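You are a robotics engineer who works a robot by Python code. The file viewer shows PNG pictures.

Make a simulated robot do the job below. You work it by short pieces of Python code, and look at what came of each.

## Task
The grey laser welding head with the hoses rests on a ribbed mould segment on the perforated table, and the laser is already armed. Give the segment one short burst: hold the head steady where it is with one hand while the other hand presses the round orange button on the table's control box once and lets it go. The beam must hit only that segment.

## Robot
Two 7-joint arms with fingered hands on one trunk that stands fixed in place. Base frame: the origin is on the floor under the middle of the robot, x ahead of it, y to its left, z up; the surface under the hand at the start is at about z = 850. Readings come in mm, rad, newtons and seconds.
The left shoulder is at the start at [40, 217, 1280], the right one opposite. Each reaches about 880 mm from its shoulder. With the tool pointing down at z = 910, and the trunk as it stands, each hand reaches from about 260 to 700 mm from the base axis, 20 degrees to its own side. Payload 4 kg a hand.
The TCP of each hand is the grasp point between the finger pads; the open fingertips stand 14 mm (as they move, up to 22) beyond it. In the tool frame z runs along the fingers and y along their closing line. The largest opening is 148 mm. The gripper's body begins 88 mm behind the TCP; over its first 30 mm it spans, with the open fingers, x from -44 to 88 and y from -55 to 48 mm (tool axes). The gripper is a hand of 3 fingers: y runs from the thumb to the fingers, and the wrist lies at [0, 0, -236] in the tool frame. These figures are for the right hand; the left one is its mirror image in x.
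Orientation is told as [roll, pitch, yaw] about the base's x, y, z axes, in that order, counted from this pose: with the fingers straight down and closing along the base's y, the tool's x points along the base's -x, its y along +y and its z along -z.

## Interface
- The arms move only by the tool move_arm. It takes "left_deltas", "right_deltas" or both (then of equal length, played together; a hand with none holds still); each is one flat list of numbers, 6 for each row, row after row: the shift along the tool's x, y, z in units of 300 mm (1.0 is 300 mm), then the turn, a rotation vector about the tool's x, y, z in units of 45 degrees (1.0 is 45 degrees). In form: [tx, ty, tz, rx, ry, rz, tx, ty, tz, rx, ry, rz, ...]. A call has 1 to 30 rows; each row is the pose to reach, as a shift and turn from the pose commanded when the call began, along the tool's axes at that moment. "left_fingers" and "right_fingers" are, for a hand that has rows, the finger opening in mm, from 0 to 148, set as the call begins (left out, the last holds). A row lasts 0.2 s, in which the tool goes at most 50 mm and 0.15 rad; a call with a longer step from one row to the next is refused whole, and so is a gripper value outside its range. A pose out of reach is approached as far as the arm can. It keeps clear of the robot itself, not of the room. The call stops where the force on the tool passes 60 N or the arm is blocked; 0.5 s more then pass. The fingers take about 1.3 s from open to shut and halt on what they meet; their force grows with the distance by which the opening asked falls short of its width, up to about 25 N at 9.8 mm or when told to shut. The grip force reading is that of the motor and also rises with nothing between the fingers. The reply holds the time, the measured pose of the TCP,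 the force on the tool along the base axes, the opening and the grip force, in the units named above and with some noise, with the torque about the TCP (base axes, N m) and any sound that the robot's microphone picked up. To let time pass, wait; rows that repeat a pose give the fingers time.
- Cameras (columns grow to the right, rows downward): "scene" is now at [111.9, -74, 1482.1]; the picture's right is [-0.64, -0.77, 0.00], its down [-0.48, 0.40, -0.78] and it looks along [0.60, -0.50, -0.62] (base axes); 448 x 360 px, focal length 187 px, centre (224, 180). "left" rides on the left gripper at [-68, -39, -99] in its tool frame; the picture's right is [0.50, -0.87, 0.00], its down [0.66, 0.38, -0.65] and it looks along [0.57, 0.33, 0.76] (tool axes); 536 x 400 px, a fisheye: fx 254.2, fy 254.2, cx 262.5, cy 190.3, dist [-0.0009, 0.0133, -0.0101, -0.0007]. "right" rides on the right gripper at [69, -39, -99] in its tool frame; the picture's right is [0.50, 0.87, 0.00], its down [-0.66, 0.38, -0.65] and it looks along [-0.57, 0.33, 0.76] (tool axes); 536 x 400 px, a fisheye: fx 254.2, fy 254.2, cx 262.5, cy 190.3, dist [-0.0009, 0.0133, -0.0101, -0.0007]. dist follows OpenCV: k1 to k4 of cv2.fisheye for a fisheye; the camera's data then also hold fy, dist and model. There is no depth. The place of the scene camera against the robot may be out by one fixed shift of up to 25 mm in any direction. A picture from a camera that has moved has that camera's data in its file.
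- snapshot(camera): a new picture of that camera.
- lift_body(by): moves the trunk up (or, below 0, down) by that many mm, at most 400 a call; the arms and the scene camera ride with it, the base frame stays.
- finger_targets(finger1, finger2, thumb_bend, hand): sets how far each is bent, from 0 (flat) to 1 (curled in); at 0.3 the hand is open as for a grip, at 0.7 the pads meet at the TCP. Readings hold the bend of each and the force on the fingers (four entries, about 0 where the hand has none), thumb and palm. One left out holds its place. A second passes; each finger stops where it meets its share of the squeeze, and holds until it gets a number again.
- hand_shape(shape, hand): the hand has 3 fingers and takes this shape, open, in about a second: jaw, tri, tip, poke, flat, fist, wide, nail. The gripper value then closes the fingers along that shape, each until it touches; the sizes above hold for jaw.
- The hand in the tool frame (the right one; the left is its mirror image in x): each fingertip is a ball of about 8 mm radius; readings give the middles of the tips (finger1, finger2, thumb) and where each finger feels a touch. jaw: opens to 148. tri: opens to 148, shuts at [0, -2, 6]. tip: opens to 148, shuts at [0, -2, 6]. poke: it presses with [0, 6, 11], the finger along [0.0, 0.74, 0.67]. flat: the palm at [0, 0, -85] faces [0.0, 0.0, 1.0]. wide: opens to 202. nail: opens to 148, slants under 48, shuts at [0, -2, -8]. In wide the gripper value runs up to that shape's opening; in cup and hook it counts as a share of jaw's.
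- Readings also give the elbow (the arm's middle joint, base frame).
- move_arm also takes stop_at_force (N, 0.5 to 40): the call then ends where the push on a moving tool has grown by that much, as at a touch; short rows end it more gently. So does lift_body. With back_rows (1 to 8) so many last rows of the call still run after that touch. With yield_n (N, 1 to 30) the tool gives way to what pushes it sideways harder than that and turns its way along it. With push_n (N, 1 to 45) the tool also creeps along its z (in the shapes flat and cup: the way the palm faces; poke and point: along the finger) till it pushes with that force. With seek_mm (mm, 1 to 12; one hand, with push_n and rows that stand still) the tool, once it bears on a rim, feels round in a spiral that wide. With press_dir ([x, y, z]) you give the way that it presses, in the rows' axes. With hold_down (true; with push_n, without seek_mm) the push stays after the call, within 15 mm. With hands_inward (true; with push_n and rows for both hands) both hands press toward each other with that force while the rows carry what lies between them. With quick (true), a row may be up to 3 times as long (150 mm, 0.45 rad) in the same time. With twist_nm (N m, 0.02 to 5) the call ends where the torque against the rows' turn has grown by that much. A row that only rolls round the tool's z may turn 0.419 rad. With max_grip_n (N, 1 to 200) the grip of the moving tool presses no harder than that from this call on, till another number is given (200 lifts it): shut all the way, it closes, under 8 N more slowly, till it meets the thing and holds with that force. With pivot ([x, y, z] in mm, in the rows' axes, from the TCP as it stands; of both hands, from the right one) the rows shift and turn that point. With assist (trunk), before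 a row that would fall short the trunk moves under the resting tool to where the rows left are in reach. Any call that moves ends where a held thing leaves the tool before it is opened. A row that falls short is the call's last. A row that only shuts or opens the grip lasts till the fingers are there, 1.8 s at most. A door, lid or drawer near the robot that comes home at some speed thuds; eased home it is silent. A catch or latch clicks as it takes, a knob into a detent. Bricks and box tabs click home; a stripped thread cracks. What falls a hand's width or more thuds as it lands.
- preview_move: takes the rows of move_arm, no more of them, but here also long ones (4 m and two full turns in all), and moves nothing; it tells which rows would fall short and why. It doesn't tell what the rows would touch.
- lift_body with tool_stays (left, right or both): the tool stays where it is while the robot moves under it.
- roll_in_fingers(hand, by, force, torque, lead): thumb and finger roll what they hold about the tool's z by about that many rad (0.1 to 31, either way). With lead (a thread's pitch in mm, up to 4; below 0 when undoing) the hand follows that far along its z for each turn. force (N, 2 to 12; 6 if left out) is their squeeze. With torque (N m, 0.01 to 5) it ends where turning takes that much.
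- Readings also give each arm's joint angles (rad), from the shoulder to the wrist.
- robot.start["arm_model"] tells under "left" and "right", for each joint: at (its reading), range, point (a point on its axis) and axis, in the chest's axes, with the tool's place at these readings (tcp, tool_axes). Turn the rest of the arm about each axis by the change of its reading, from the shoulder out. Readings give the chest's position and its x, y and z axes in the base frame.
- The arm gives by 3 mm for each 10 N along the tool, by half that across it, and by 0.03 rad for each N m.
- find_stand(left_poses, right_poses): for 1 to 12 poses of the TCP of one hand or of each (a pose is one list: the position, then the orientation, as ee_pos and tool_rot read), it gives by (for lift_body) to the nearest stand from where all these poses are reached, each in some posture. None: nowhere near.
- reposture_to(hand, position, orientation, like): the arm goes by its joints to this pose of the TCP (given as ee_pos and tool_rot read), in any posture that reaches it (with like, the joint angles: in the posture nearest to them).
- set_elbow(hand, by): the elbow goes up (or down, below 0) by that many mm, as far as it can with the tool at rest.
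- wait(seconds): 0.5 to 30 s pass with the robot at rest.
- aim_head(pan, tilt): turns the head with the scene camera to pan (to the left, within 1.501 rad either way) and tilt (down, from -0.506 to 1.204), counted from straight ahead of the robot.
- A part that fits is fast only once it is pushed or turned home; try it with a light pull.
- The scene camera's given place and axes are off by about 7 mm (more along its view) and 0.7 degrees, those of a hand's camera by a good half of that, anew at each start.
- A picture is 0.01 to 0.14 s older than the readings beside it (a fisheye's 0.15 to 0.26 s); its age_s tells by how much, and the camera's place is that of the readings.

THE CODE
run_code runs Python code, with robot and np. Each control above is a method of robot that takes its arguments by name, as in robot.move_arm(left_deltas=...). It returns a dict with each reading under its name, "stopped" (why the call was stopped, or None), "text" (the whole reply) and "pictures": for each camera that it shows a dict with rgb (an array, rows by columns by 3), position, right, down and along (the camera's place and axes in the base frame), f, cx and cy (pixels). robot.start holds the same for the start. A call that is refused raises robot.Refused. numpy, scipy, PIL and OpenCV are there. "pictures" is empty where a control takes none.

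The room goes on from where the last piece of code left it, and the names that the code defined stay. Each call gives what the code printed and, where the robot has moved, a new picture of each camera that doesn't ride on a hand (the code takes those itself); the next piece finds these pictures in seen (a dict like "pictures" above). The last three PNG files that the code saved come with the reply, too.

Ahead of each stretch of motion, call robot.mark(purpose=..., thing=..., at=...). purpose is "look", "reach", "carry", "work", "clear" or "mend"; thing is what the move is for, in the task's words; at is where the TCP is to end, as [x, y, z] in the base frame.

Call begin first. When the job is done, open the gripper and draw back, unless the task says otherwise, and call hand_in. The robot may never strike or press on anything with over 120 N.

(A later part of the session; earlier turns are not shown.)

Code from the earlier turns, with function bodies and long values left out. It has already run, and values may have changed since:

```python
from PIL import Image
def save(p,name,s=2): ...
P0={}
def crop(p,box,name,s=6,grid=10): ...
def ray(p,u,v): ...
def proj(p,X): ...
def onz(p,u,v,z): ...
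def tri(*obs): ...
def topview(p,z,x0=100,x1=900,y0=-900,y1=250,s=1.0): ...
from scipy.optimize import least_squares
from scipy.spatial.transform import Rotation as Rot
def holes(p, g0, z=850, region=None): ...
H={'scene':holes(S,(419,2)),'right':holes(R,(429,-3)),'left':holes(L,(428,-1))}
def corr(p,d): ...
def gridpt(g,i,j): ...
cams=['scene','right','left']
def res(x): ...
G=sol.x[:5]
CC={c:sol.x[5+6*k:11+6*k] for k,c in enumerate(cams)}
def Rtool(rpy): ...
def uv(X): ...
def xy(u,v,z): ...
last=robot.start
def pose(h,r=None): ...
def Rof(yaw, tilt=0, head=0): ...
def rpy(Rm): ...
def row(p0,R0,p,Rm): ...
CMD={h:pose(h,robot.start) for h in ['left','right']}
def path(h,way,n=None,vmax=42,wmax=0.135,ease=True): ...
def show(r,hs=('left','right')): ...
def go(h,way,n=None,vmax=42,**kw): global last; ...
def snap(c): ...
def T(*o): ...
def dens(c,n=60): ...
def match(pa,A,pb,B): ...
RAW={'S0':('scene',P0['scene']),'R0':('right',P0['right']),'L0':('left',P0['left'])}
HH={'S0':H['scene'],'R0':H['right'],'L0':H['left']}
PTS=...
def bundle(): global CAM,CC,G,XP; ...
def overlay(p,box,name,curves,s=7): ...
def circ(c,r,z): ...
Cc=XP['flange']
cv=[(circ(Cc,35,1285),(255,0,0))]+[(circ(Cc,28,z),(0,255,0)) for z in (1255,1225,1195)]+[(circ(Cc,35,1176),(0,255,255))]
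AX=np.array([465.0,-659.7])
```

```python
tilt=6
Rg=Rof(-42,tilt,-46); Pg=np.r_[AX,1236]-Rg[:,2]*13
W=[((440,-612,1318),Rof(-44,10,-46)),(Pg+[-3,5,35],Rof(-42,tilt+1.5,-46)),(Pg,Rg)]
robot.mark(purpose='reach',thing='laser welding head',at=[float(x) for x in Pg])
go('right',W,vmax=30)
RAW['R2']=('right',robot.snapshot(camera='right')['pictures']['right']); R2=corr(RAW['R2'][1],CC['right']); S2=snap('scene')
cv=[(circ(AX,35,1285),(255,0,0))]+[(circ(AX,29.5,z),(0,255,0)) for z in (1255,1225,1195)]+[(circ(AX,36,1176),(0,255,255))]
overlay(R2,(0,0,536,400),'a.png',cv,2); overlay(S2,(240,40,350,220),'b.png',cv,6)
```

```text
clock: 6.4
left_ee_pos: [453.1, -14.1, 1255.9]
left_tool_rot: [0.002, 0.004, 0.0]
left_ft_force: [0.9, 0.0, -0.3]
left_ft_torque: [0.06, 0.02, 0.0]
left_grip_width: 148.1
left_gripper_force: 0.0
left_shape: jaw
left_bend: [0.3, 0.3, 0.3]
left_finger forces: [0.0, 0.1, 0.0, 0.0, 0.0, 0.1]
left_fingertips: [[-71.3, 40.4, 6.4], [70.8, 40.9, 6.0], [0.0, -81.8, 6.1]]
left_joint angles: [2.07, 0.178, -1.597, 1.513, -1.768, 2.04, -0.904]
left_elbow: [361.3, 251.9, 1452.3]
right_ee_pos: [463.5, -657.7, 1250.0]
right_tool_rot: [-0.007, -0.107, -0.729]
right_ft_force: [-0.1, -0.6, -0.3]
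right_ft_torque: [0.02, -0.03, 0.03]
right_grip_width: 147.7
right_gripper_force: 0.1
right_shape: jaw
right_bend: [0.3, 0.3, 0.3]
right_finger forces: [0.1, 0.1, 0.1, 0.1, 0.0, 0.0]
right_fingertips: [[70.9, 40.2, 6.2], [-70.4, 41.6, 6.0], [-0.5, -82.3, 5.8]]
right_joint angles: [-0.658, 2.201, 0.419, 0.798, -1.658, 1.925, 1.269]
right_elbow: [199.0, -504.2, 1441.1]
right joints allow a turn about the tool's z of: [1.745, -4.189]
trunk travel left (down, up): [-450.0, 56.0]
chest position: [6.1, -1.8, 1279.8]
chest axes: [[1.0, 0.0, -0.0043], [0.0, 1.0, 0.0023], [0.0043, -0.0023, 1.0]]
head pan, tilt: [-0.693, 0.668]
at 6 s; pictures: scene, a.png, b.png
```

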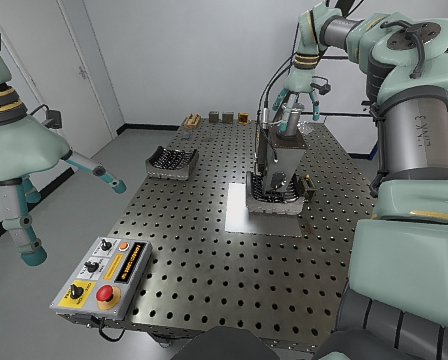

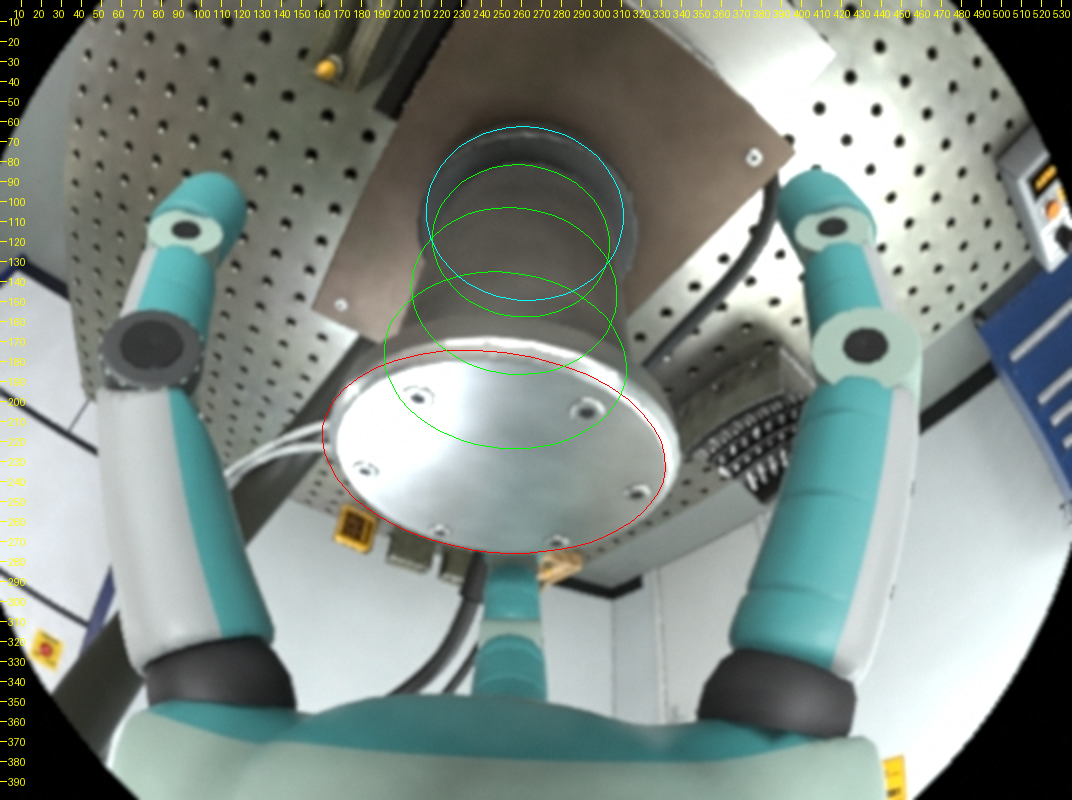

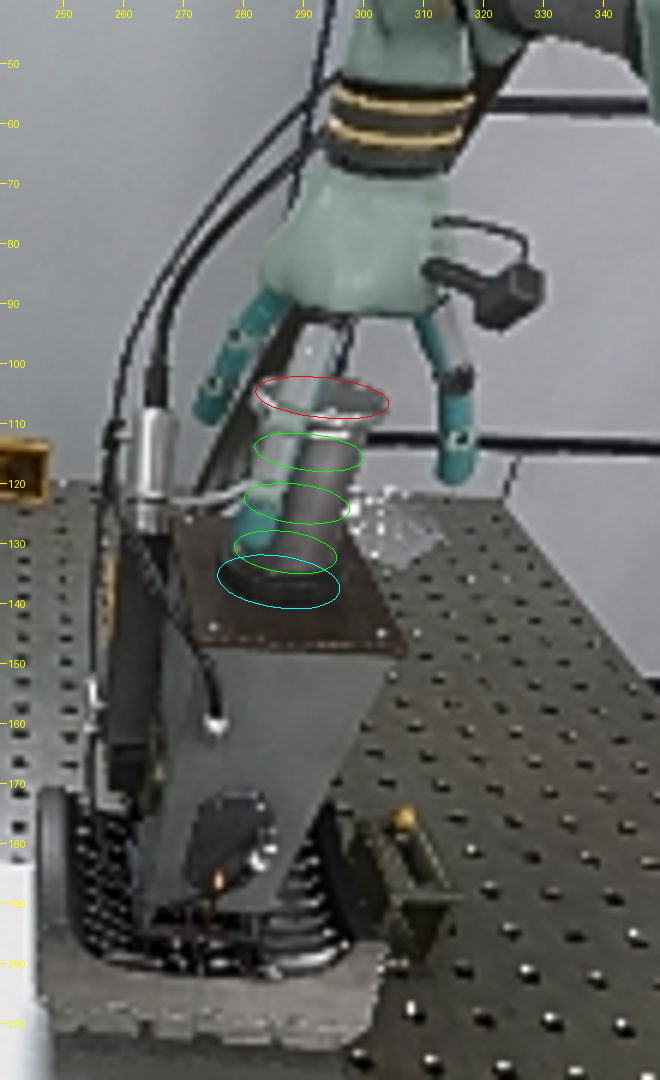

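```python
HH['R2']=holes(R2,G[:2]); print(len(HH['R2']))
PTS['sFL'].append(('R2',376.3,78)); PTS['FL'].append(('R2',396.5,75.5))
PTS['btn'].append(('R2',525.5,103.5))
scr=[(208.3,198.2),(292.8,205),(318,245),(278.5,270.3),(219.5,264.5),(182.3,234)]
c=tri_=None
# centre of the screw circle in the picture
Pts=np.array([onz(R2,u,v,1285) for u,v in scr]); print(Pts.round(1),Pts.mean(0),np.linalg.norm(Pts-Pts.mean(0),axis=1))
PTS['flange'].append(('R2',*proj(R2,Pts.mean(0))))
bundle()
for z in (1283,1285,1287):
    Pts=np.array([onz(CAM['R2'],u,v,z) for u,v in scr]); print(z,Pts.mean(0),np.linalg.norm(Pts-Pts.mean(0),axis=1))
p,Rm=pose('right'); print('tip centre',p+Rm[:,2]*13)
```

```text
40
[[ 439.5 -665.8 1285. ]
 [ 446.8 -638.1 1285. ]
 [ 473.4 -630.6 1285. ]
 [ 494.2 -650.4 1285. ]
 [ 486.  -678.2 1285. ]
 [ 459.2 -685.6 1285. ]] [ 466.5203 -658.123  1285.    ] [28.1106 28.1058 28.3972 28.7326 28.005  28.4648]
[423.2949  -2.5103  -0.7837 849.2999  49.9992] {'scene': array([ -3.9496, -11.9968,  10.8238,   0.0143,  -0.0045,   0.0043]), 'right': array([ 2.8895, -0.4012,  1.7763, -0.0037, -0.0025,  0.003 ]), 'left': array([ 2.195 ,  2.5072, -0.4034,  0.0019, -0.001 , -0.003 ])} {'S0': array([-0.014 ,  0.1252, -0.1805, -0.0001,  0.0001,  0.0004]), 'R0': array([ 0.0691, -0.5135,  0.4594, -0.0032, -0.0013, -0.0003]), 'L0': array([ 0.0974,  0.1059, -0.0218,  0.0002, -0.0001, -0.0003]), 'R1': array([ 0.5142,  0.1185, -0.1342,  0.0009,  0.0004,  0.0019]), 'S1': array([ 0.0012, -0.1558,  0.2111,  0.0005, -0.0003, -0.0002]), 'R2': array([-0.4357,  0.2997, -0.1743,  0.0005,  0.0005, -0.0008])} 0.47046061859233373
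FR [ 368.7 -643.7 1175.7] [ 715.9 -194.5 1175.7] [[0.4, 0.1], [0.4, 0.2], [0.6, -0.1]]
FL [ 448.7 -560.7 1176.7] [ 713.8  -79.2 1176.7] [[0.2, -0.5], [0.1, 0.2], [-0.4, -0.1], [0.0, 0.2]]
sFL [ 448.7 -577.3 1180.2] [ 725.5  -90.9 1180.2] [[-0.1, -0.2], [-0.2, -0.1], [-0.0, -0.5], [0.1, 0.3]]
sFR [ 383.4 -641.1 1181. ] [ 724.5 -182.2 1181. ] [[0.1, 0.1], [0.1, 0.0], [0.2, 0.0]]
flange [ 466.  -658.5 1286. ] [ 795.1 -136.1 1286. ] [[0.3, 1.3], [0.2, -0.2], [0.2, -0.2], [-0.0, -0.2]]
fit [ 434.8 -576.6 1121.5] [ 715.1 -100.3 1121.5] [[0.1, -0.0], [-0.2, -0.3], [0.4, 0.2], [0.0, 0.2]]
btn [613.5 -45.4 906.7] [465.9 401.7 906.7] [[0.1, 0.4], [-0.0, -0.4], [-0.2, 0.0], [0.4, 0.9]]
estop [479.6  36.2 933.4] [313.5 364.8 933.4] [[0.1, 0.5], [0.1, 0.5], [0.2, -0.2]]
1283 [ 470.5722 -659.8836 1283.    ] [29.4318 29.4008 29.6905 30.1055 29.3033 29.7492]
1285 [ 467.5919 -658.9463 1285.    ] [28.4319 28.402  28.6819 29.0827 28.3078 28.7385]
1287 [ 464.6117 -658.0091 1287.    ] [27.432  27.4031 27.6732 28.0599 27.3122 27.7278]
tip centre [ 464.4748 -658.6927 1237.0747]
at 6 s; pictures: none, as the robot has not moved
```

```python
Pg2=Pg+np.array([1.5,0.2,0])
robot.mark(purpose='work',thing='laser welding head (hold it steady)',at=[float(x) for x in Pg2])
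def brief(r,h):
    print(r['clock'],r['stopped'],{k[len(h)+1:]:r[k] for k in r if k.startswith(h+'_') and 'joint' not in k and 'elbow' not in k})
p0,R0=CMD['right']
last=robot.move_arm(right_deltas=[float(x) for x in row(p0,R0,Pg2,Rg)*3],right_fingers=76); CMD['right']=(Pg2,Rg)
brief(last,'right')
last=robot.move_arm(right_deltas=[0.]*6,right_fingers=0,max_grip_n=6)
print(last['text'])
R3=snap('right'); S3=snap('scene')
AX=np.array([466,-658.5])
cv=[(circ(AX,35,1286),(255,0,0))]+[(circ(AX,36,1176),(0,255,255))]+[([XP[k]],(255,255,0)) for k in ['FR','FL','sFL','sFR','fit']]
overlay(R3,(0,0,536,400),'a.png',cv,2); overlay(S3,(240,40,350,220),'b.png',cv,6)
```

```text
7.7 None {'ee_pos': [465.3, -657.8, 1250.3], 'tool_rot': [-0.007, -0.107, -0.729], 'ft_force': [0.0, -0.5, -0.5], 'mean force': [0.19, 0.22, -0.26], 'ft_torque': [0.0, -0.02, 0.03], 'grip_width': 91.4, 'gripper_force': 0.1, 'shape': 'jaw', 'bend': [0.48, 0.48, 0.43], 'finger forces': [0.0, 0.0, 0.0, 0.0, 0.0, 0.0], 'fingertips': [[43.3, 25.0, 6.0], [-42.7, 25.1, 6.0], [0.1, -55.1, 7.0]]}
clock: 10.3
left_ee_pos: [453.4, -14.4, 1255.7]
left_tool_rot: [0.002, 0.004, 0.0]
left_ft_force: [0.6, 0.5, -0.2]
left_mean force: [0.15, 0.13, 0.05]
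left_ft_torque: [0.01, 0.0, -0.03]
left_grip_width: 148.1
left_gripper_force: 0.1
left_shape: jaw
left_bend: [0.3, 0.3, 0.3]
left_finger forces: [0.0, 0.1, 0.0, 0.0, 0.0, 0.1]
left_fingertips: [[-71.3, 40.4, 6.4], [70.8, 40.9, 6.0], [0.0, -81.8, 6.1]]
left_joint angles: [2.07, 0.178, -1.595, 1.513, -1.768, 2.04, -0.904]
left_elbow: [361.3, 251.9, 1452.3]
right_ee_pos: [465.3, -657.5, 1250.1]
right_tool_rot: [-0.007, -0.107, -0.729]
right_ft_force: [1.2, 0.3, 0.2]
right_mean force: [0.48, 0.16, 0.08]
right_ft_torque: [-0.02, 0.03, -0.03]
right_grip_width: 53.5
right_gripper_force: 6.1
right_shape: jaw
right_bend: [0.55, 0.57, 0.55]
right_finger forces: [5.3, 6.1, 0.0, 0.0, 4.5, 0.0]
right_fingertips: [[32.1, 17.8, 6.6], [-29.3, 15.9, 5.5], [-0.1, -34.8, 6.0]]
right_touch: [[27.1, 15.6, 6.0], [-23.5, 15.0, 5.2], [0.2, -29.3, 6.5]]
right_joint angles: [-0.66, 2.203, 0.421, 0.796, -1.656, 1.925, 1.269]
right_elbow: [200.5, -502.9, 1439.3]
right joints allow a turn about the tool's z of: [1.745, -4.189]
trunk travel left (down, up): [-450.0, 56.0]
chest position: [6.5, -2.0, 1279.8]
chest axes: [[1.0, 0.0001, -0.0047], [0.0, 1.0, 0.0024], [0.0047, -0.0024, 1.0]]
head pan, tilt: [-0.693, 0.668]
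at 10 s; pictures: scene, a.png, b.png
```

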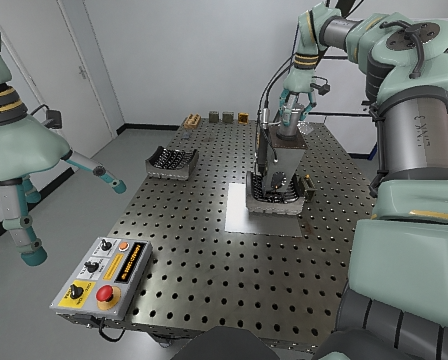

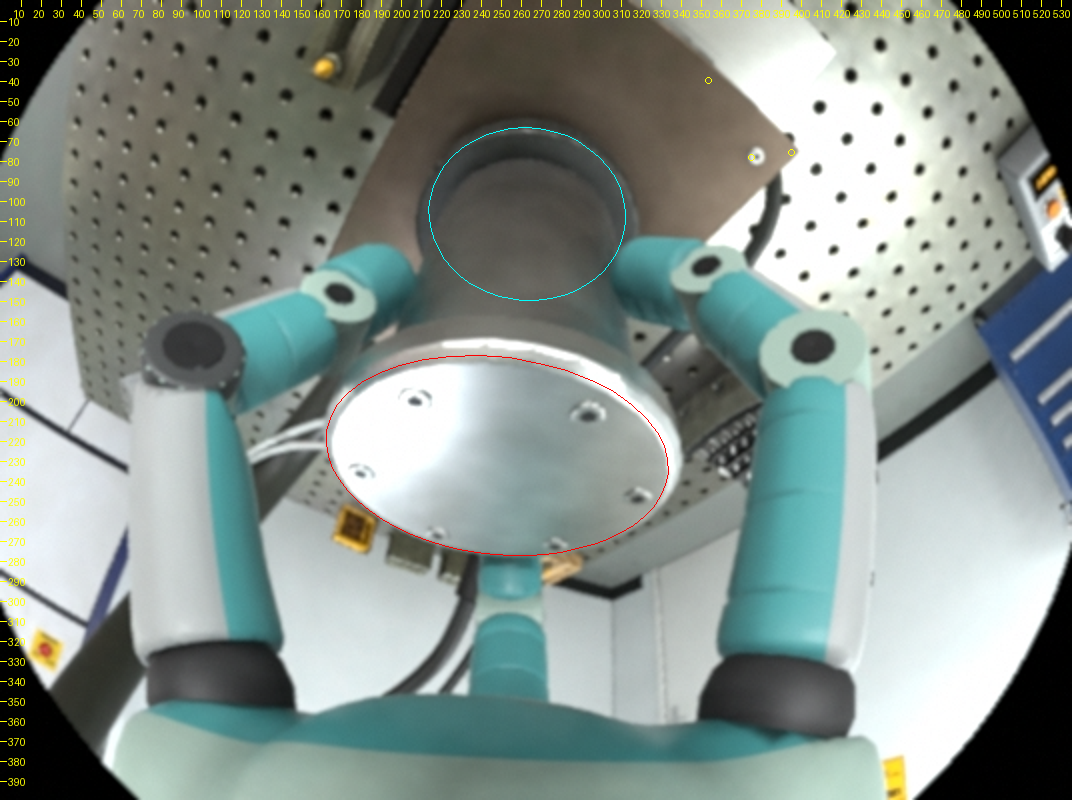

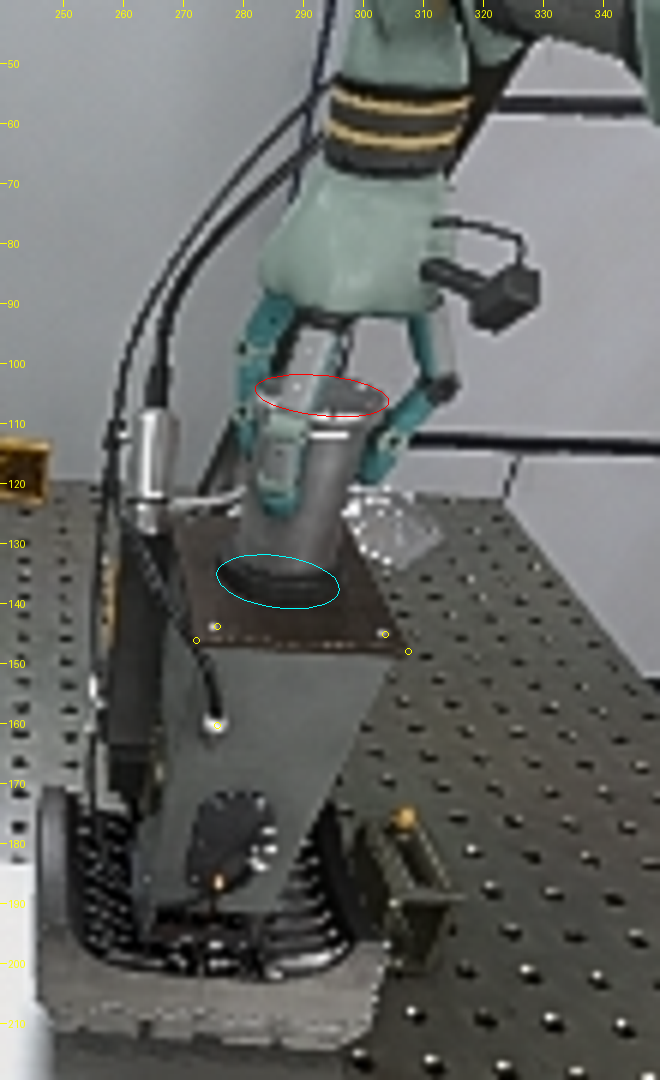

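```python
last=robot.move_arm(right_deltas=[0.]*6,right_fingers=0,max_grip_n=18)
brief(last,'right')
robot.mark(purpose='reach',thing='round orange button',at=[613,-46,960])
last=robot.hand_shape(shape='poke',hand='left')
print(last['text'])
L1=snap('left'); S4=snap('scene')
save(L1,'a.png',2); crop(S4,(0,60,170,330),'b.png',4)
```

```text
13.7 None {'ee_pos': [465.2, -656.8, 1249.6], 'tool_rot': [-0.008, -0.105, -0.73], 'ft_force': [1.4, -0.2, 0.6], 'mean force': [1.02, -0.09, 0.05], 'ft_torque': [0.03, 0.04, -0.03], 'grip_width': 53.0, 'gripper_force': 18.1, 'shape': 'jaw', 'bend': [0.55, 0.57, 0.56], 'finger forces': [16.5, 17.1, 0.0, 0.0, 14.2, 0.1], 'fingertips': [[31.7, 19.0, 5.4], [-26.5, 16.7, 5.6], [0.0, -31.9, 5.2]], 'touch': [[27.4, 15.9, 6.0], [-23.7, 15.3, 5.1], [0.0, -27.5, 5.7]]}
clock: 15.3
left_ee_pos: [453.3, -14.4, 1255.8]
left_tool_rot: [0.002, 0.004, 0.0]
left_ft_force: [-0.3, 0.0, 0.4]
left_ft_torque: [0.0, -0.02, -0.01]
left_grip_width: 0.0
left_gripper_force: 0.1
left_shape: poke
left_bend: [0.79, 0.78, 0.93]
left_finger forces: [0.0, 0.0, 0.1, 0.0, 0.1, 0.0]
left_fingertips: [[-15.2, 8.4, -30.8], [14.9, 7.4, -31.0], [-0.5, 4.6, 4.9]]
left_joint angles: [2.07, 0.178, -1.595, 1.513, -1.768, 2.04, -0.904]
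left_elbow: [361.3, 251.9, 1452.3]
right_ee_pos: [465.2, -656.5, 1249.7]
right_tool_rot: [-0.008, -0.105, -0.73]
right_ft_force: [0.9, 0.5, -0.4]
right_ft_torque: [0.08, 0.03, 0.0]
right_grip_width: 52.8
right_gripper_force: 17.9
right_shape: jaw
right_bend: [0.55, 0.57, 0.56]
right_finger forces: [17.0, 17.1, 0.1, 0.1, 13.9, 0.1]
right_fingertips: [[31.7, 19.0, 5.4], [-26.5, 16.7, 5.6], [0.0, -31.9, 5.2]]
right_touch: [[27.4, 16.4, 5.7], [-22.7, 15.2, 5.3], [0.6, -26.9, 5.4]]
right_joint angles: [-0.658, 2.203, 0.419, 0.798, -1.656, 1.925, 1.271]
right_elbow: [200.5, -502.9, 1439.3]
trunk travel left (down, up): [-450.0, 56.0]
chest position: [6.2, -3.0, 1279.4]
chest axes: [[1.0, 0.0, -0.0048], [0.0, 1.0, 0.0025], [0.0048, -0.0025, 1.0]]
head pan, tilt: [-0.693, 0.668]
at 15 s; pictures: scene, a.png, b.png
```

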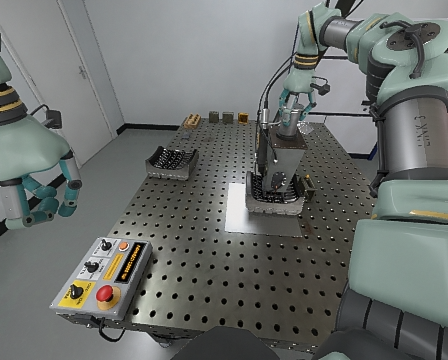

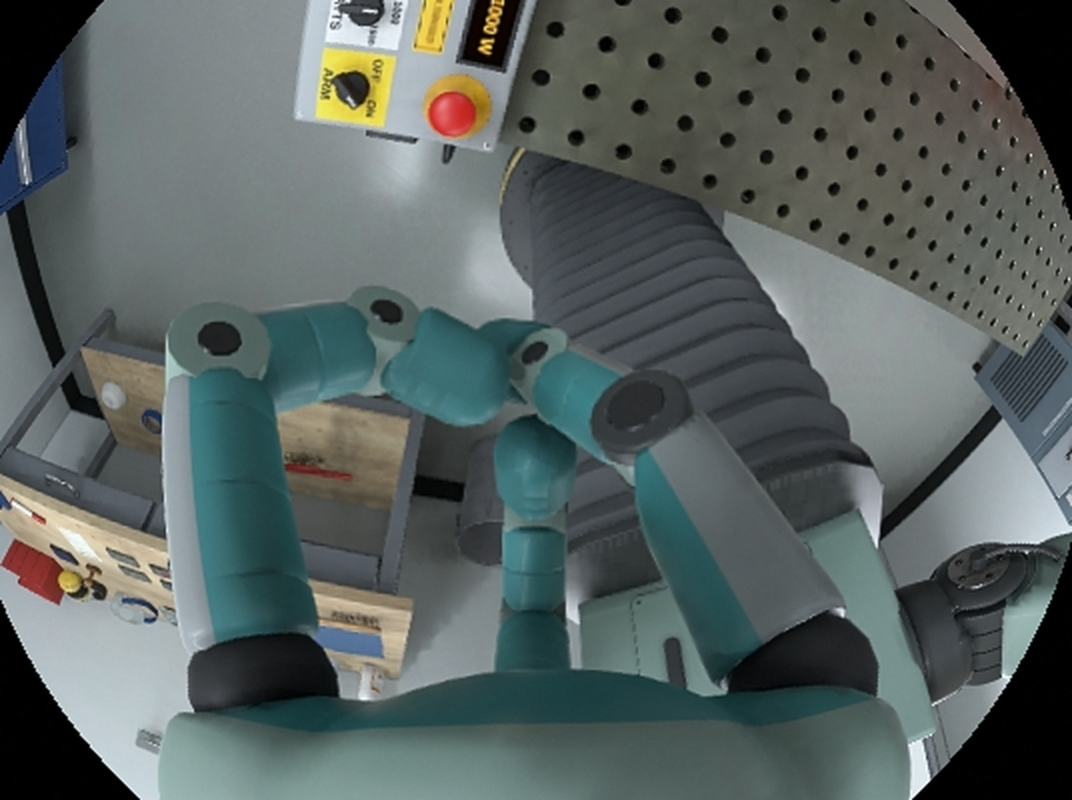

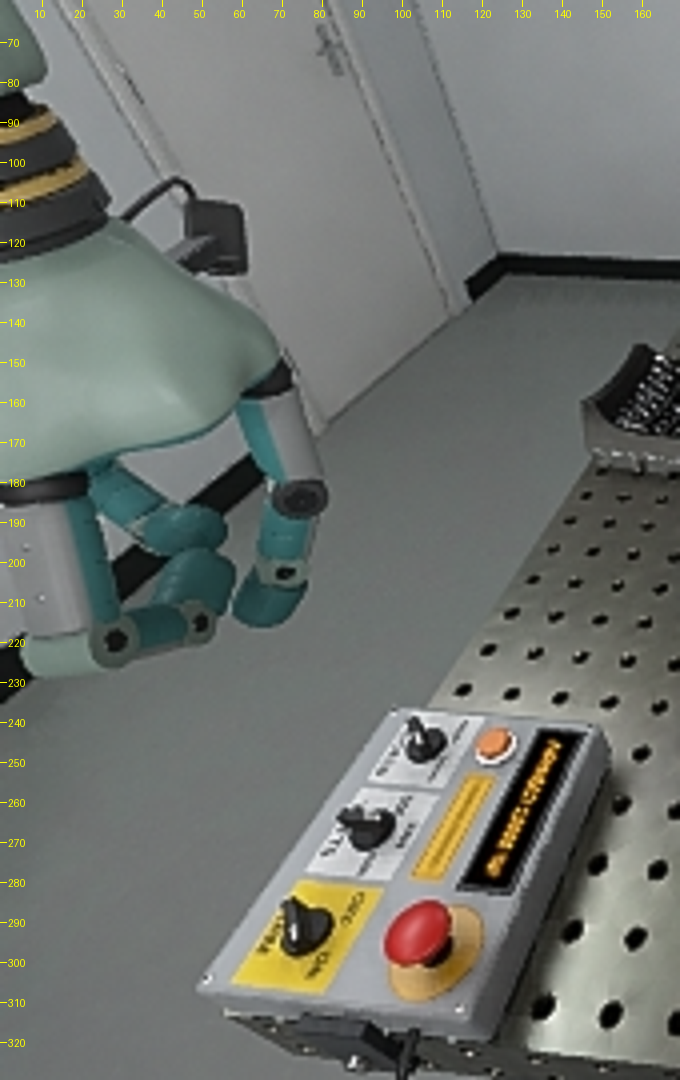

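```python
pL,RL=pose('left')
def onplane_tool(p,u,v,n,off):
    o,d=ray(p,u,v); o=RL.T@(o-pL); d=RL.T@d; n=np.array(n); return (o+d*(off-o@n)/(d@n)).round(1)
for nm,(u,v) in dict(knuckle=(109.5,169.5),j2=(193,155.5),j2low=(192,143),tiplow=(215,153),knlow=(109,151)).items():
    print('f1',nm,onplane_tool(L1,u,v,[-0.5,-0.866,0],11))
for nm,(u,v) in dict(knuckle=(28.5,219.5),j2=(49.7,215.2),j2low=(49.7,220),knlow=(28,226)).items():
    print('f2',nm,onplane_tool(S4,u,v,[0.5,-0.866,0],11))
for nm,(u,v) in dict(knuckle=(317.5,201),j2=(267.5,176)).items():
    print('th',nm,onplane_tool(L1,u,v,[-1,0,0],11))
S,R,L=CAM['S0'],CAM['R0'],CAM['L0']
print('mode knob tip',T((S,103,239.5),(R,310,218.5)))
print('mode knob base',T((S,106,246),(R,311.7,211)))
print('watts tip',T((S,85.5,263.5),(R,338,214)))
print('panel corners',T((S,99,236.3),(R,302,224)),T((S,149.5,240),(R,290.5,175.5)),T((S,49.5,306),(R,372.5,210),(L,146.5,59.5)),T((S,117,314.5),(R,373.5,158.5),(L,246.5,75)))
for tilt in [6,9,12,15]:
    Rm=Rof(75,tilt,-22); C=np.array([613.3,-46,900+8])-Rm@[-0.5,4.6,4.9]
    p0,R0=CMD['left']
    print(tilt,robot.preview_move(left_deltas=row(p0,R0,C+[0,0,60],Rm)+row(p0,R0,C,Rm))['text'])
```

```text
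f1 knuckle [-55.2  19.1 -45.4]
f1 j2 [-34.9   7.4 -21.4]
f1 j2low [-36.9   8.6 -13.9]
f1 tiplow [-27.9   3.4 -13.7]
f1 knlow [-58.7  21.2 -37.8]
f2 knuckle [ 59.6  21.7 -42.9]
f2 j2 [ 37.8   9.1 -21.5]
f2 j2low [ 42.   11.5 -17. ]
f2 knlow [ 64.9  24.7 -37.9]
th knuckle [-11.  -29.1 -44.1]
th j2 [-11.  -11.6 -20.1]
mode knob tip (array([662.3,  -1.7, 924.9]), array([469.5, 467.1, 924.9]), [1.2, 1.2])
mode knob base (array([651.6,   0.4, 902.1]), array([460.5, 461. , 902.1]), [0.3, 0.3])
watts tip (array([610.5,  61.5, 920.7]), array([388.2, 475.2, 920.7]), [0.5, 0.5])
panel corners (array([711. ,   9.9, 900.4]), array([495.8, 509.8, 900.4]), [0.3, 0.3]) (array([ 578.7, -123.4,  902.3]), array([496.5, 321.9, 902.3]), [1.2, 1.2]) (array([558.7, 166.8, 899.6]), array([277.1, 513. , 899.6]), [1.9, 1.5, 1.8]) (array([425.3,  31.8, 896.2]), array([278.2, 323.2, 896.2]), [0.6, 1.0, 1.0])
6 every row is in reach
left fingertips at the last pose, as now bent (base frame): [[609.0, -27.0, 946.0], [600.0, -60.0, 945.0], [617.0, -47.0, 908.0]]
9 every row is in reach
left fingertips at the last pose, as now bent (base frame): [[607.0, -26.0, 945.0], [599.0, -59.0, 945.0], [617.0, -47.0, 909.0]]
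12 every row is in reach
left fingertips at the last pose, as now bent (base frame): [[605.0, -25.0, 945.0], [597.0, -58.0, 944.0], [617.0, -47.0, 909.0]]
15 every row is in reach
left fingertips at the last pose, as now bent (base frame): [[604.0, -24.0, 944.0], [595.0, -57.0, 944.0], [617.0, -47.0, 909.0]]
at 18 s; pictures: scene
```

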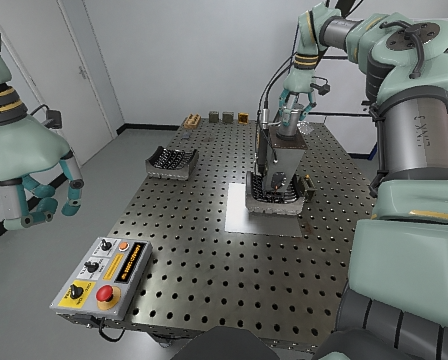

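```python
TIP=np.array([-0.5,4.6,4.9])
BTN=np.array([613.3,-46.2,907.5])
Rp=Rof(70,14,-22)
Ph=BTN+[0,0,8+40]-Rp@TIP
W=[(Ph+[-25,5,85],Rof(58,12,-22)),(Ph,Rp)]
print(robot.preview_move(left_deltas=path('left',W))['text'], Ph+Rp@TIP)
robot.mark(purpose='reach',thing='round orange button',at=[float(x) for x in Ph])
go('left',W)
RAW['L2']=('left',robot.snapshot(camera='left')['pictures']['left']); L2=corr(RAW['L2'][1],CC['left']); S5=snap('scene')
p,Rm=pose('left'); tip=p+Rm@np.array(last['left_fingertips'][2]); print('tip',tip)
cv=[(circ(BTN,11,907.5),(0,0,255)),([BTN],(0,0,255)),([tip],(255,0,0)),([np.r_[tip[:2],907.5]],(0,255,0))]
overlay(L2,(0,0,536,400),'a.png',cv,2); overlay(S5,(50,160,190,300),'b.png',cv,7)
```

```text
every row is in reach
left fingertips at the last pose, as now bent (base frame): [[606.0, -25.0, 992.0], [594.0, -57.0, 991.0], [617.0, -47.0, 956.0]] [613.3 -46.2 955.5]
clock: 24.8
left_ee_pos: [616.1, -44.9, 961.1]
left_tool_rot: [-0.244, 0.011, 1.22]
left_ft_force: [-0.2, -0.2, -0.7]
left_ft_torque: [-0.01, -0.02, 0.01]
left_grip_width: 0.0
left_gripper_force: 0.0
left_shape: poke
left_bend: [0.78, 0.78, 0.9]
left_finger forces: [0.0, 0.1, 0.1, 0.0, 0.1, 0.1]
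left_fingertips: [[-16.7, 8.7, -33.2], [16.9, 9.8, -32.4], [-0.1, -0.2, 6.5]]
left_joint angles: [1.422, 0.061, -1.606, 1.138, -2.297, 1.522, 0.323]
left_elbow: [404.6, 210.2, 1223.5]
right_ee_pos: [465.4, -656.3, 1251.2]
right_tool_rot: [-0.007, -0.1, -0.734]
right_ft_force: [-0.3, -0.1, -0.6]
right_ft_torque: [0.08, 0.16, -0.08]
right_grip_width: 51.6
right_gripper_force: 17.7
right_shape: jaw
right_bend: [0.55, 0.57, 0.57]
right_finger forces: [18.6, 18.1, 0.0, 0.0, 12.7, 0.0]
right_fingertips: [[31.4, 19.4, 6.6], [-26.5, 18.5, 5.4], [0.2, -31.6, 5.5]]
right_touch: [[26.8, 17.1, 6.0], [-22.6, 16.8, 5.3], [0.8, -27.3, 6.0]]
right_joint angles: [-0.665, 2.196, 0.447, 0.794, -1.686, 1.944, 1.265]
right_elbow: [200.9, -504.5, 1437.5]
left joints allow a turn about the tool's z of: [3.491, -2.967]
trunk travel left (down, up): [-450.0, 56.0]
chest position: [6.3, -2.9, 1279.4]
chest axes: [[1.0, 0.0, -0.0048], [0.0, 1.0, 0.0023], [0.0048, -0.0023, 1.0]]
head pan, tilt: [-0.693, 0.668]
tip [617.7676 -45.4771 954.8401]
at 25 s; pictures: scene, a.png, b.png
```

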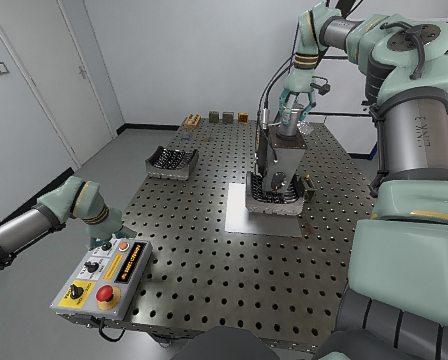

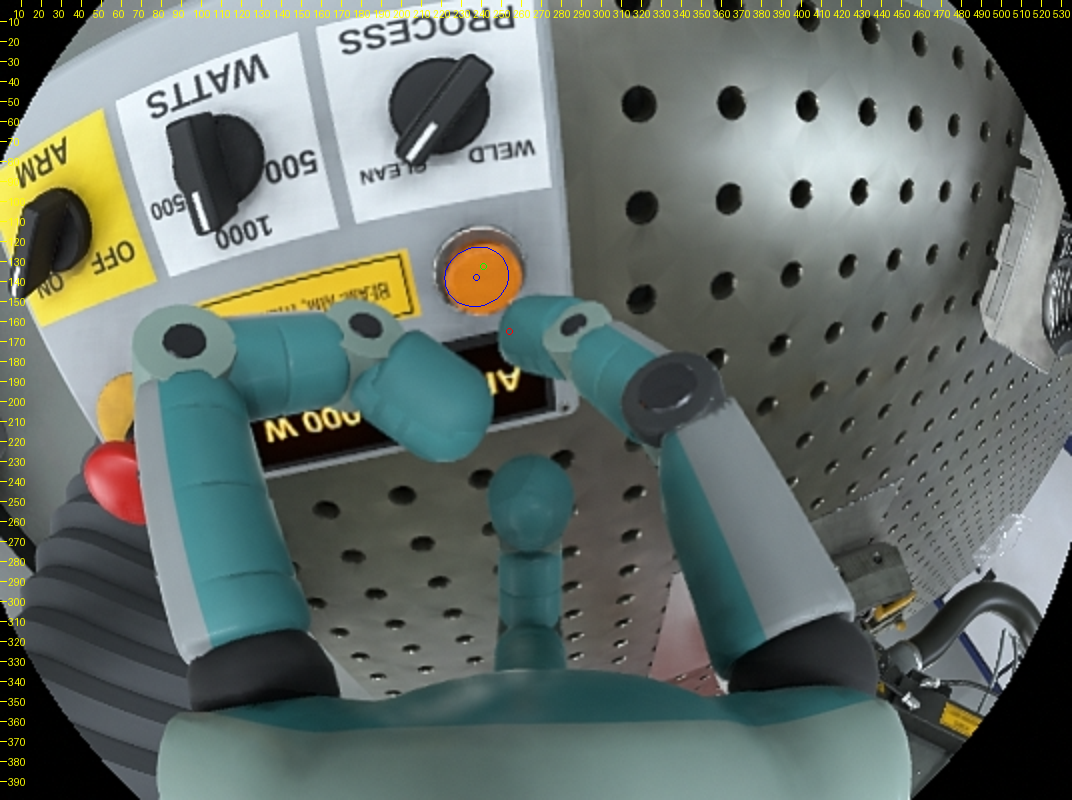

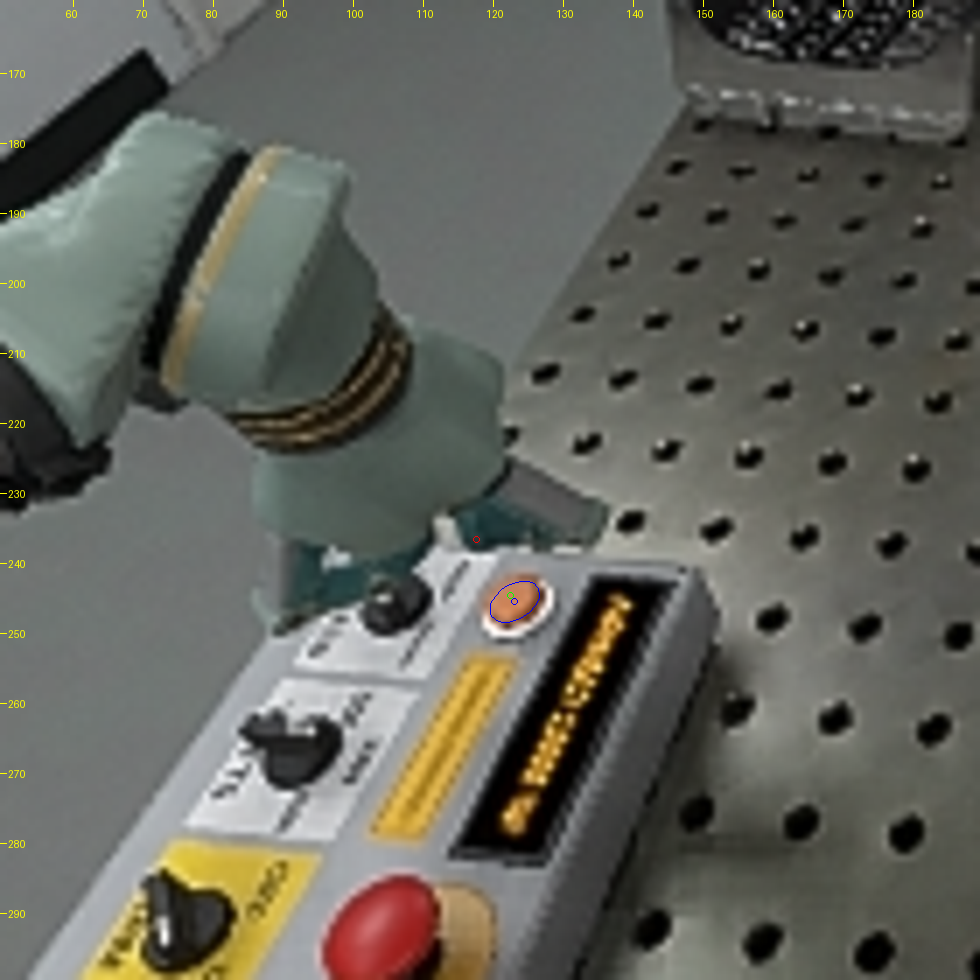

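```python
crop(L2,(200,100,320,200),'a.png',9)
im=Image.fromarray(np.asarray(L2['rgb']).astype(np.uint8)).crop((0,0,300,250)).rotate(180).resize((1200,1000),Image.BICUBIC); im.save('b.png')
rgb=np.asarray(L2['rgb']).astype(float); m=(rgb[...,0]>170)&(rgb[...,1]<150)&(rgb[...,1]>90)&(rgb[...,2]<80); m[:110]=0;m[165:]=0;m[:,:215]=0;m[:,265:]=0
yy,xx=np.nonzero(m); print(xx.mean(),yy.mean(),m.sum())
HH['L2']=holes(L2,G[:2]); print(len(HH['L2']))
PTS['btn']=[o for o in PTS['btn'] if o[0]!='R2']+[('L2',xx.mean(),yy.mean())]
bundle()
crop(S5,(235,130,325,230),'c.png',10)
```

```text
241.1779324055666 138.76739562624255 1006
32
[424.5113  -2.0252  -0.7849 849.8226  50.0098] {'scene': array([ -5.1896, -12.7411,  10.6725,   0.0144,  -0.0053,   0.0035]), 'right': array([ 3.2205,  0.4636,  1.7545, -0.0038, -0.0019,  0.0022]), 'left': array([ 1.0094,  2.3166, -1.2061,  0.0026, -0.0007, -0.0027])} {'S0': array([-0.0117,  0.1158, -0.1745, -0.0001,  0.0001,  0.0004]), 'R0': array([-0.0649, -0.3315,  0.6038, -0.0029, -0.0011, -0.0003]), 'L0': array([ 0.2399,  0.0174, -0.1212, -0.0005, -0.0001, -0.0014]), 'R1': array([ 0.7657,  0.1267, -0.1768,  0.0009,  0.0004,  0.0018]), 'S1': array([-0.0045, -0.1471,  0.2047,  0.0005, -0.0003, -0.0002]), 'R2': array([-0.3778,  0.2085, -0.2125,  0.0005,  0.0004, -0.0008]), 'L2': array([-0.1805,  0.083 ,  0.0587,  0.0008, -0.    ,  0.001 ])} 0.6266316093493299
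FR [ 369.3 -643.5 1176.2] [ 716.1 -193.9 1176.2] [[0.4, 0.1], [0.4, 0.2], [0.6, -0.1]]
FL [ 449.3 -560.4 1177.2] [ 714.   -78.6 1177.2] [[0.2, -0.5], [0.1, 0.2], [-0.5, -0.1], [0.0, 0.2]]
sFL [ 449.3 -577.  1180.7] [ 725.7  -90.3 1180.7] [[-0.0, -0.2], [-0.2, -0.1], [-0.1, -0.5], [0.1, 0.3]]
sFR [ 384.  -640.9 1181.5] [ 724.7 -181.7 1181.5] [[0.1, 0.1], [0.1, 0.0], [0.2, 0.0]]
flange [ 466.4 -658.2 1286.6] [ 795.2 -135.6 1286.6] [[0.3, 1.3], [0.2, -0.2], [0.2, -0.2], [-0.0, -0.2]]
fit [ 435.4 -576.4 1122. ] [ 715.4  -99.7 1122. ] [[0.1, -0.0], [-0.2, -0.3], [0.4, 0.1], [0.0, 0.2]]
btn [613.9 -46.1 909.7] [466.7 401.4 909.7] [[0.2, 0.0], [-0.0, -0.1], [0.1, 0.2], [-0.1, -0.0]]
estop [480.8  36.7 934. ] [314.1 365.9 934. ] [[0.1, 0.5], [0.1, 0.5], [0.2, -0.2]]
at 25 s; pictures: a.png, b.png, c.png
```

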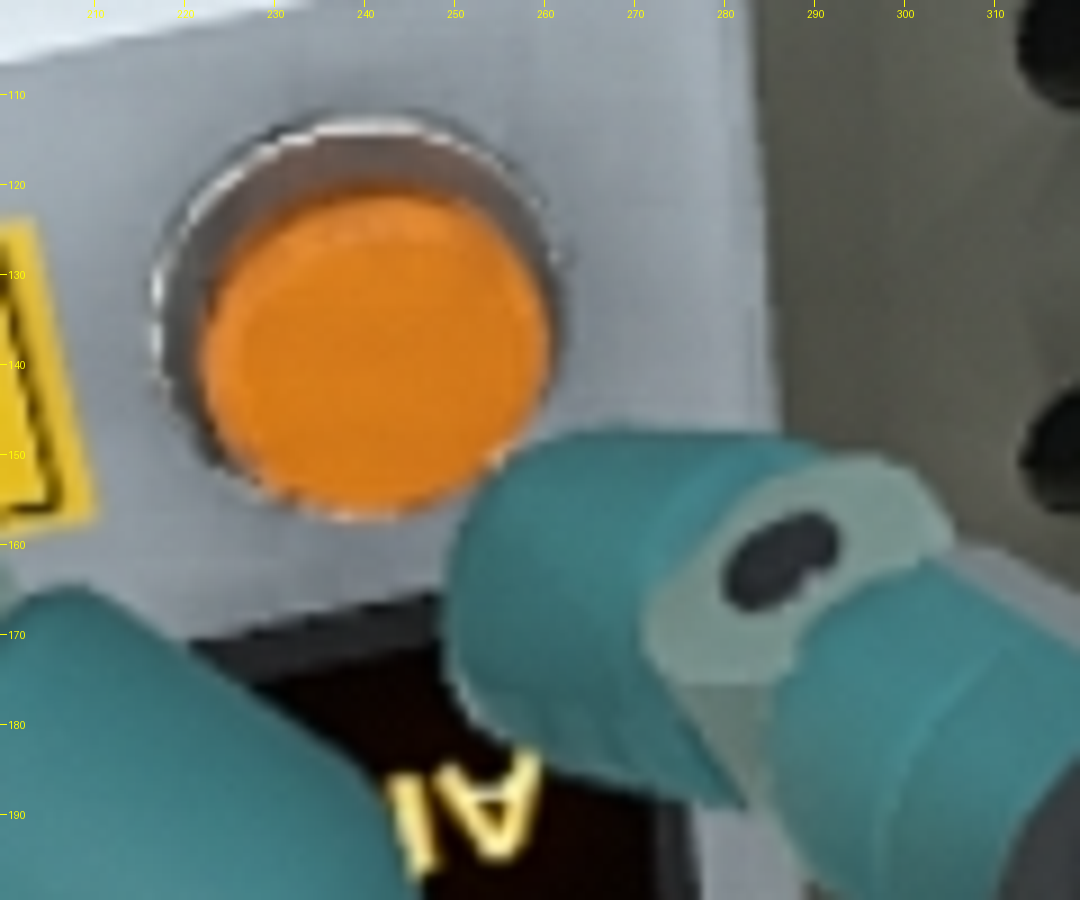

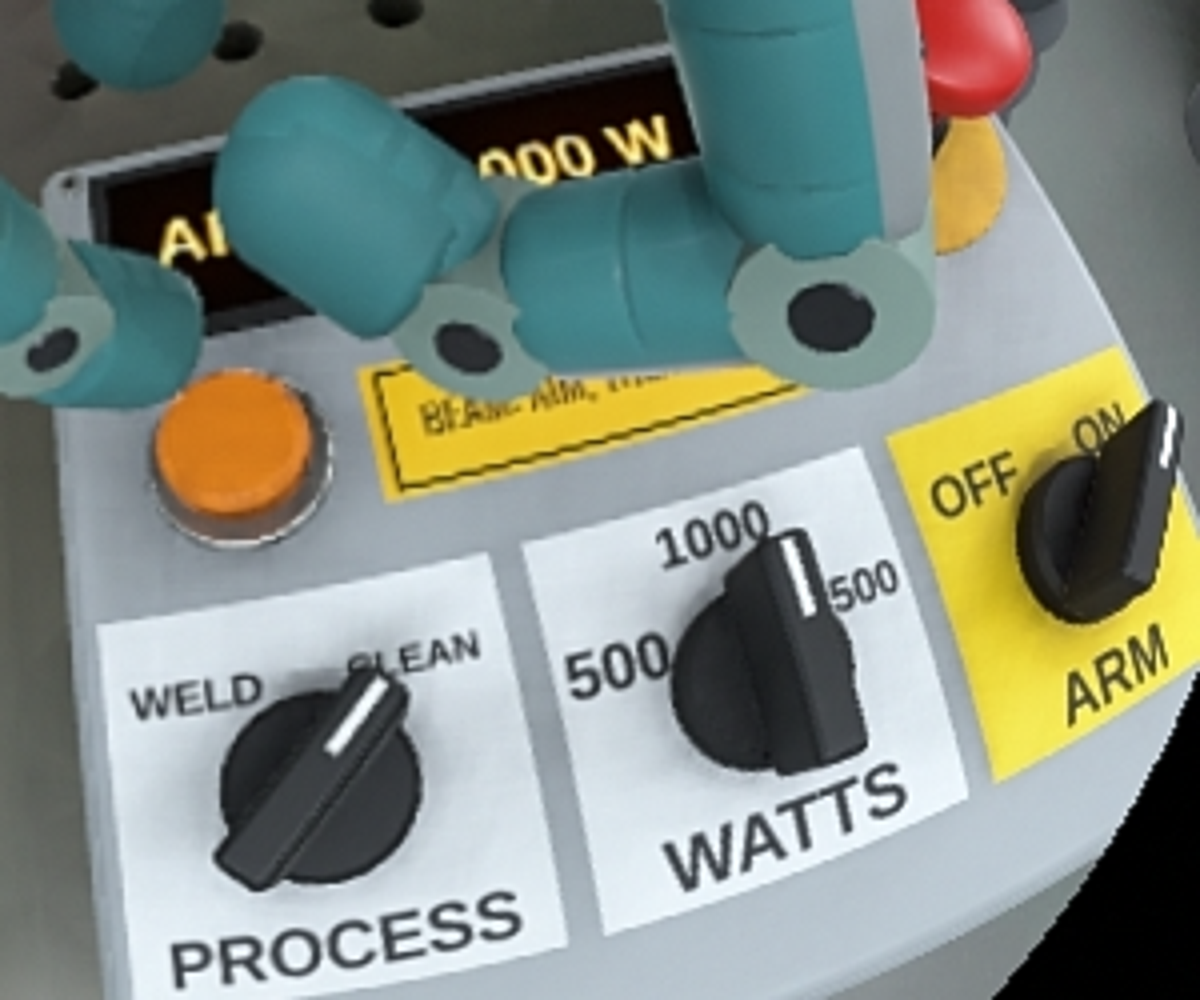

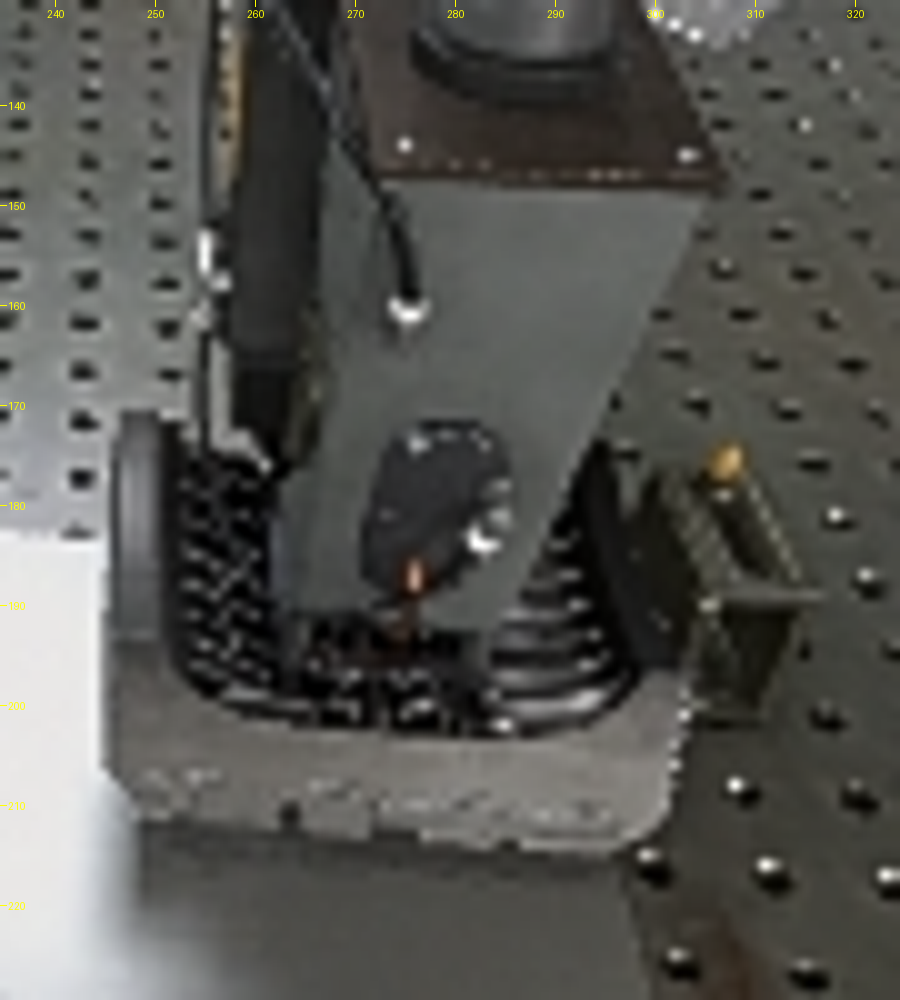

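```python
BTN=np.array([613.5,-45.7,909.7])
p,Rm=pose('left'); tip=p+Rm@np.array(last['left_fingertips'][2])
d=BTN+[0,0,8+6]-tip; print(d)
Pn=CMD['left'][0]+d
robot.mark(purpose='reach',thing='round orange button',at=[float(x) for x in Pn])
go('left',[(Pn,Rp)],vmax=12)
L3=snap('left'); S6=snap('scene')
p,Rm=pose('left'); tip=p+Rm@np.array(last['left_fingertips'][2]); print('tip',tip)
cv=[(circ(BTN,12.5,909.7),(0,0,255)),([BTN],(0,0,255)),([tip],(255,0,0)),([np.r_[tip[:2],909.7]],(0,255,0))]
overlay(L3,(100,50,400,280),'a.png',cv,4); overlay(S6,(70,190,170,290),'b.png',cv,9)
```

```text
[ -4.2676  -0.2229 -31.1401]
clock: 26.5
left_ee_pos: [611.3, -46.2, 931.1]
left_tool_rot: [-0.244, 0.011, 1.216]
left_ft_force: [-0.5, -0.7, 0.0]
left_ft_torque: [-0.01, 0.04, -0.02]
left_grip_width: 0.0
left_gripper_force: 0.1
left_shape: poke
left_bend: [0.78, 0.78, 0.9]
left_finger forces: [0.0, 0.0, 0.0, 0.0, 0.1, 0.0]
left_fingertips: [[-16.7, 8.7, -33.2], [16.9, 9.8, -32.4], [-0.1, -0.2, 6.5]]
left_joint angles: [1.37, 0.054, -1.618, 1.124, -2.321, 1.475, 0.347]
left_elbow: [401.7, 206.4, 1205.0]
right_ee_pos: [465.3, -656.4, 1251.2]
right_tool_rot: [-0.009, -0.1, -0.734]
right_ft_force: [-0.6, 1.3, -0.1]
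right_ft_torque: [0.08, 0.16, -0.1]
right_grip_width: 51.5
right_gripper_force: 17.6
right_shape: jaw
right_bend: [0.55, 0.57, 0.57]
right_finger forces: [18.7, 18.0, 0.1, 0.0, 12.7, 0.0]
right_fingertips: [[31.4, 19.4, 6.6], [-26.5, 18.5, 5.4], [0.2, -31.6, 5.5]]
right_touch: [[27.2, 16.9, 7.0], [-23.0, 15.4, 4.2], [0.1, -26.9, 5.9]]
right_joint angles: [-0.667, 2.197, 0.445, 0.792, -1.686, 1.944, 1.265]
right_elbow: [200.9, -504.5, 1437.5]
left joints allow a turn about the tool's z of: [3.491, -2.967]
trunk travel left (down, up): [-450.0, 56.0]
chest position: [6.1, -3.0, 1279.4]
chest axes: [[1.0, 0.0, -0.0047], [0.0, 1.0, 0.0024], [0.0047, -0.0024, 1.0]]
head pan, tilt: [-0.693, 0.668]
tip [612.9653 -46.7837 924.8401]
at 27 s; pictures: scene, a.png, b.png
```

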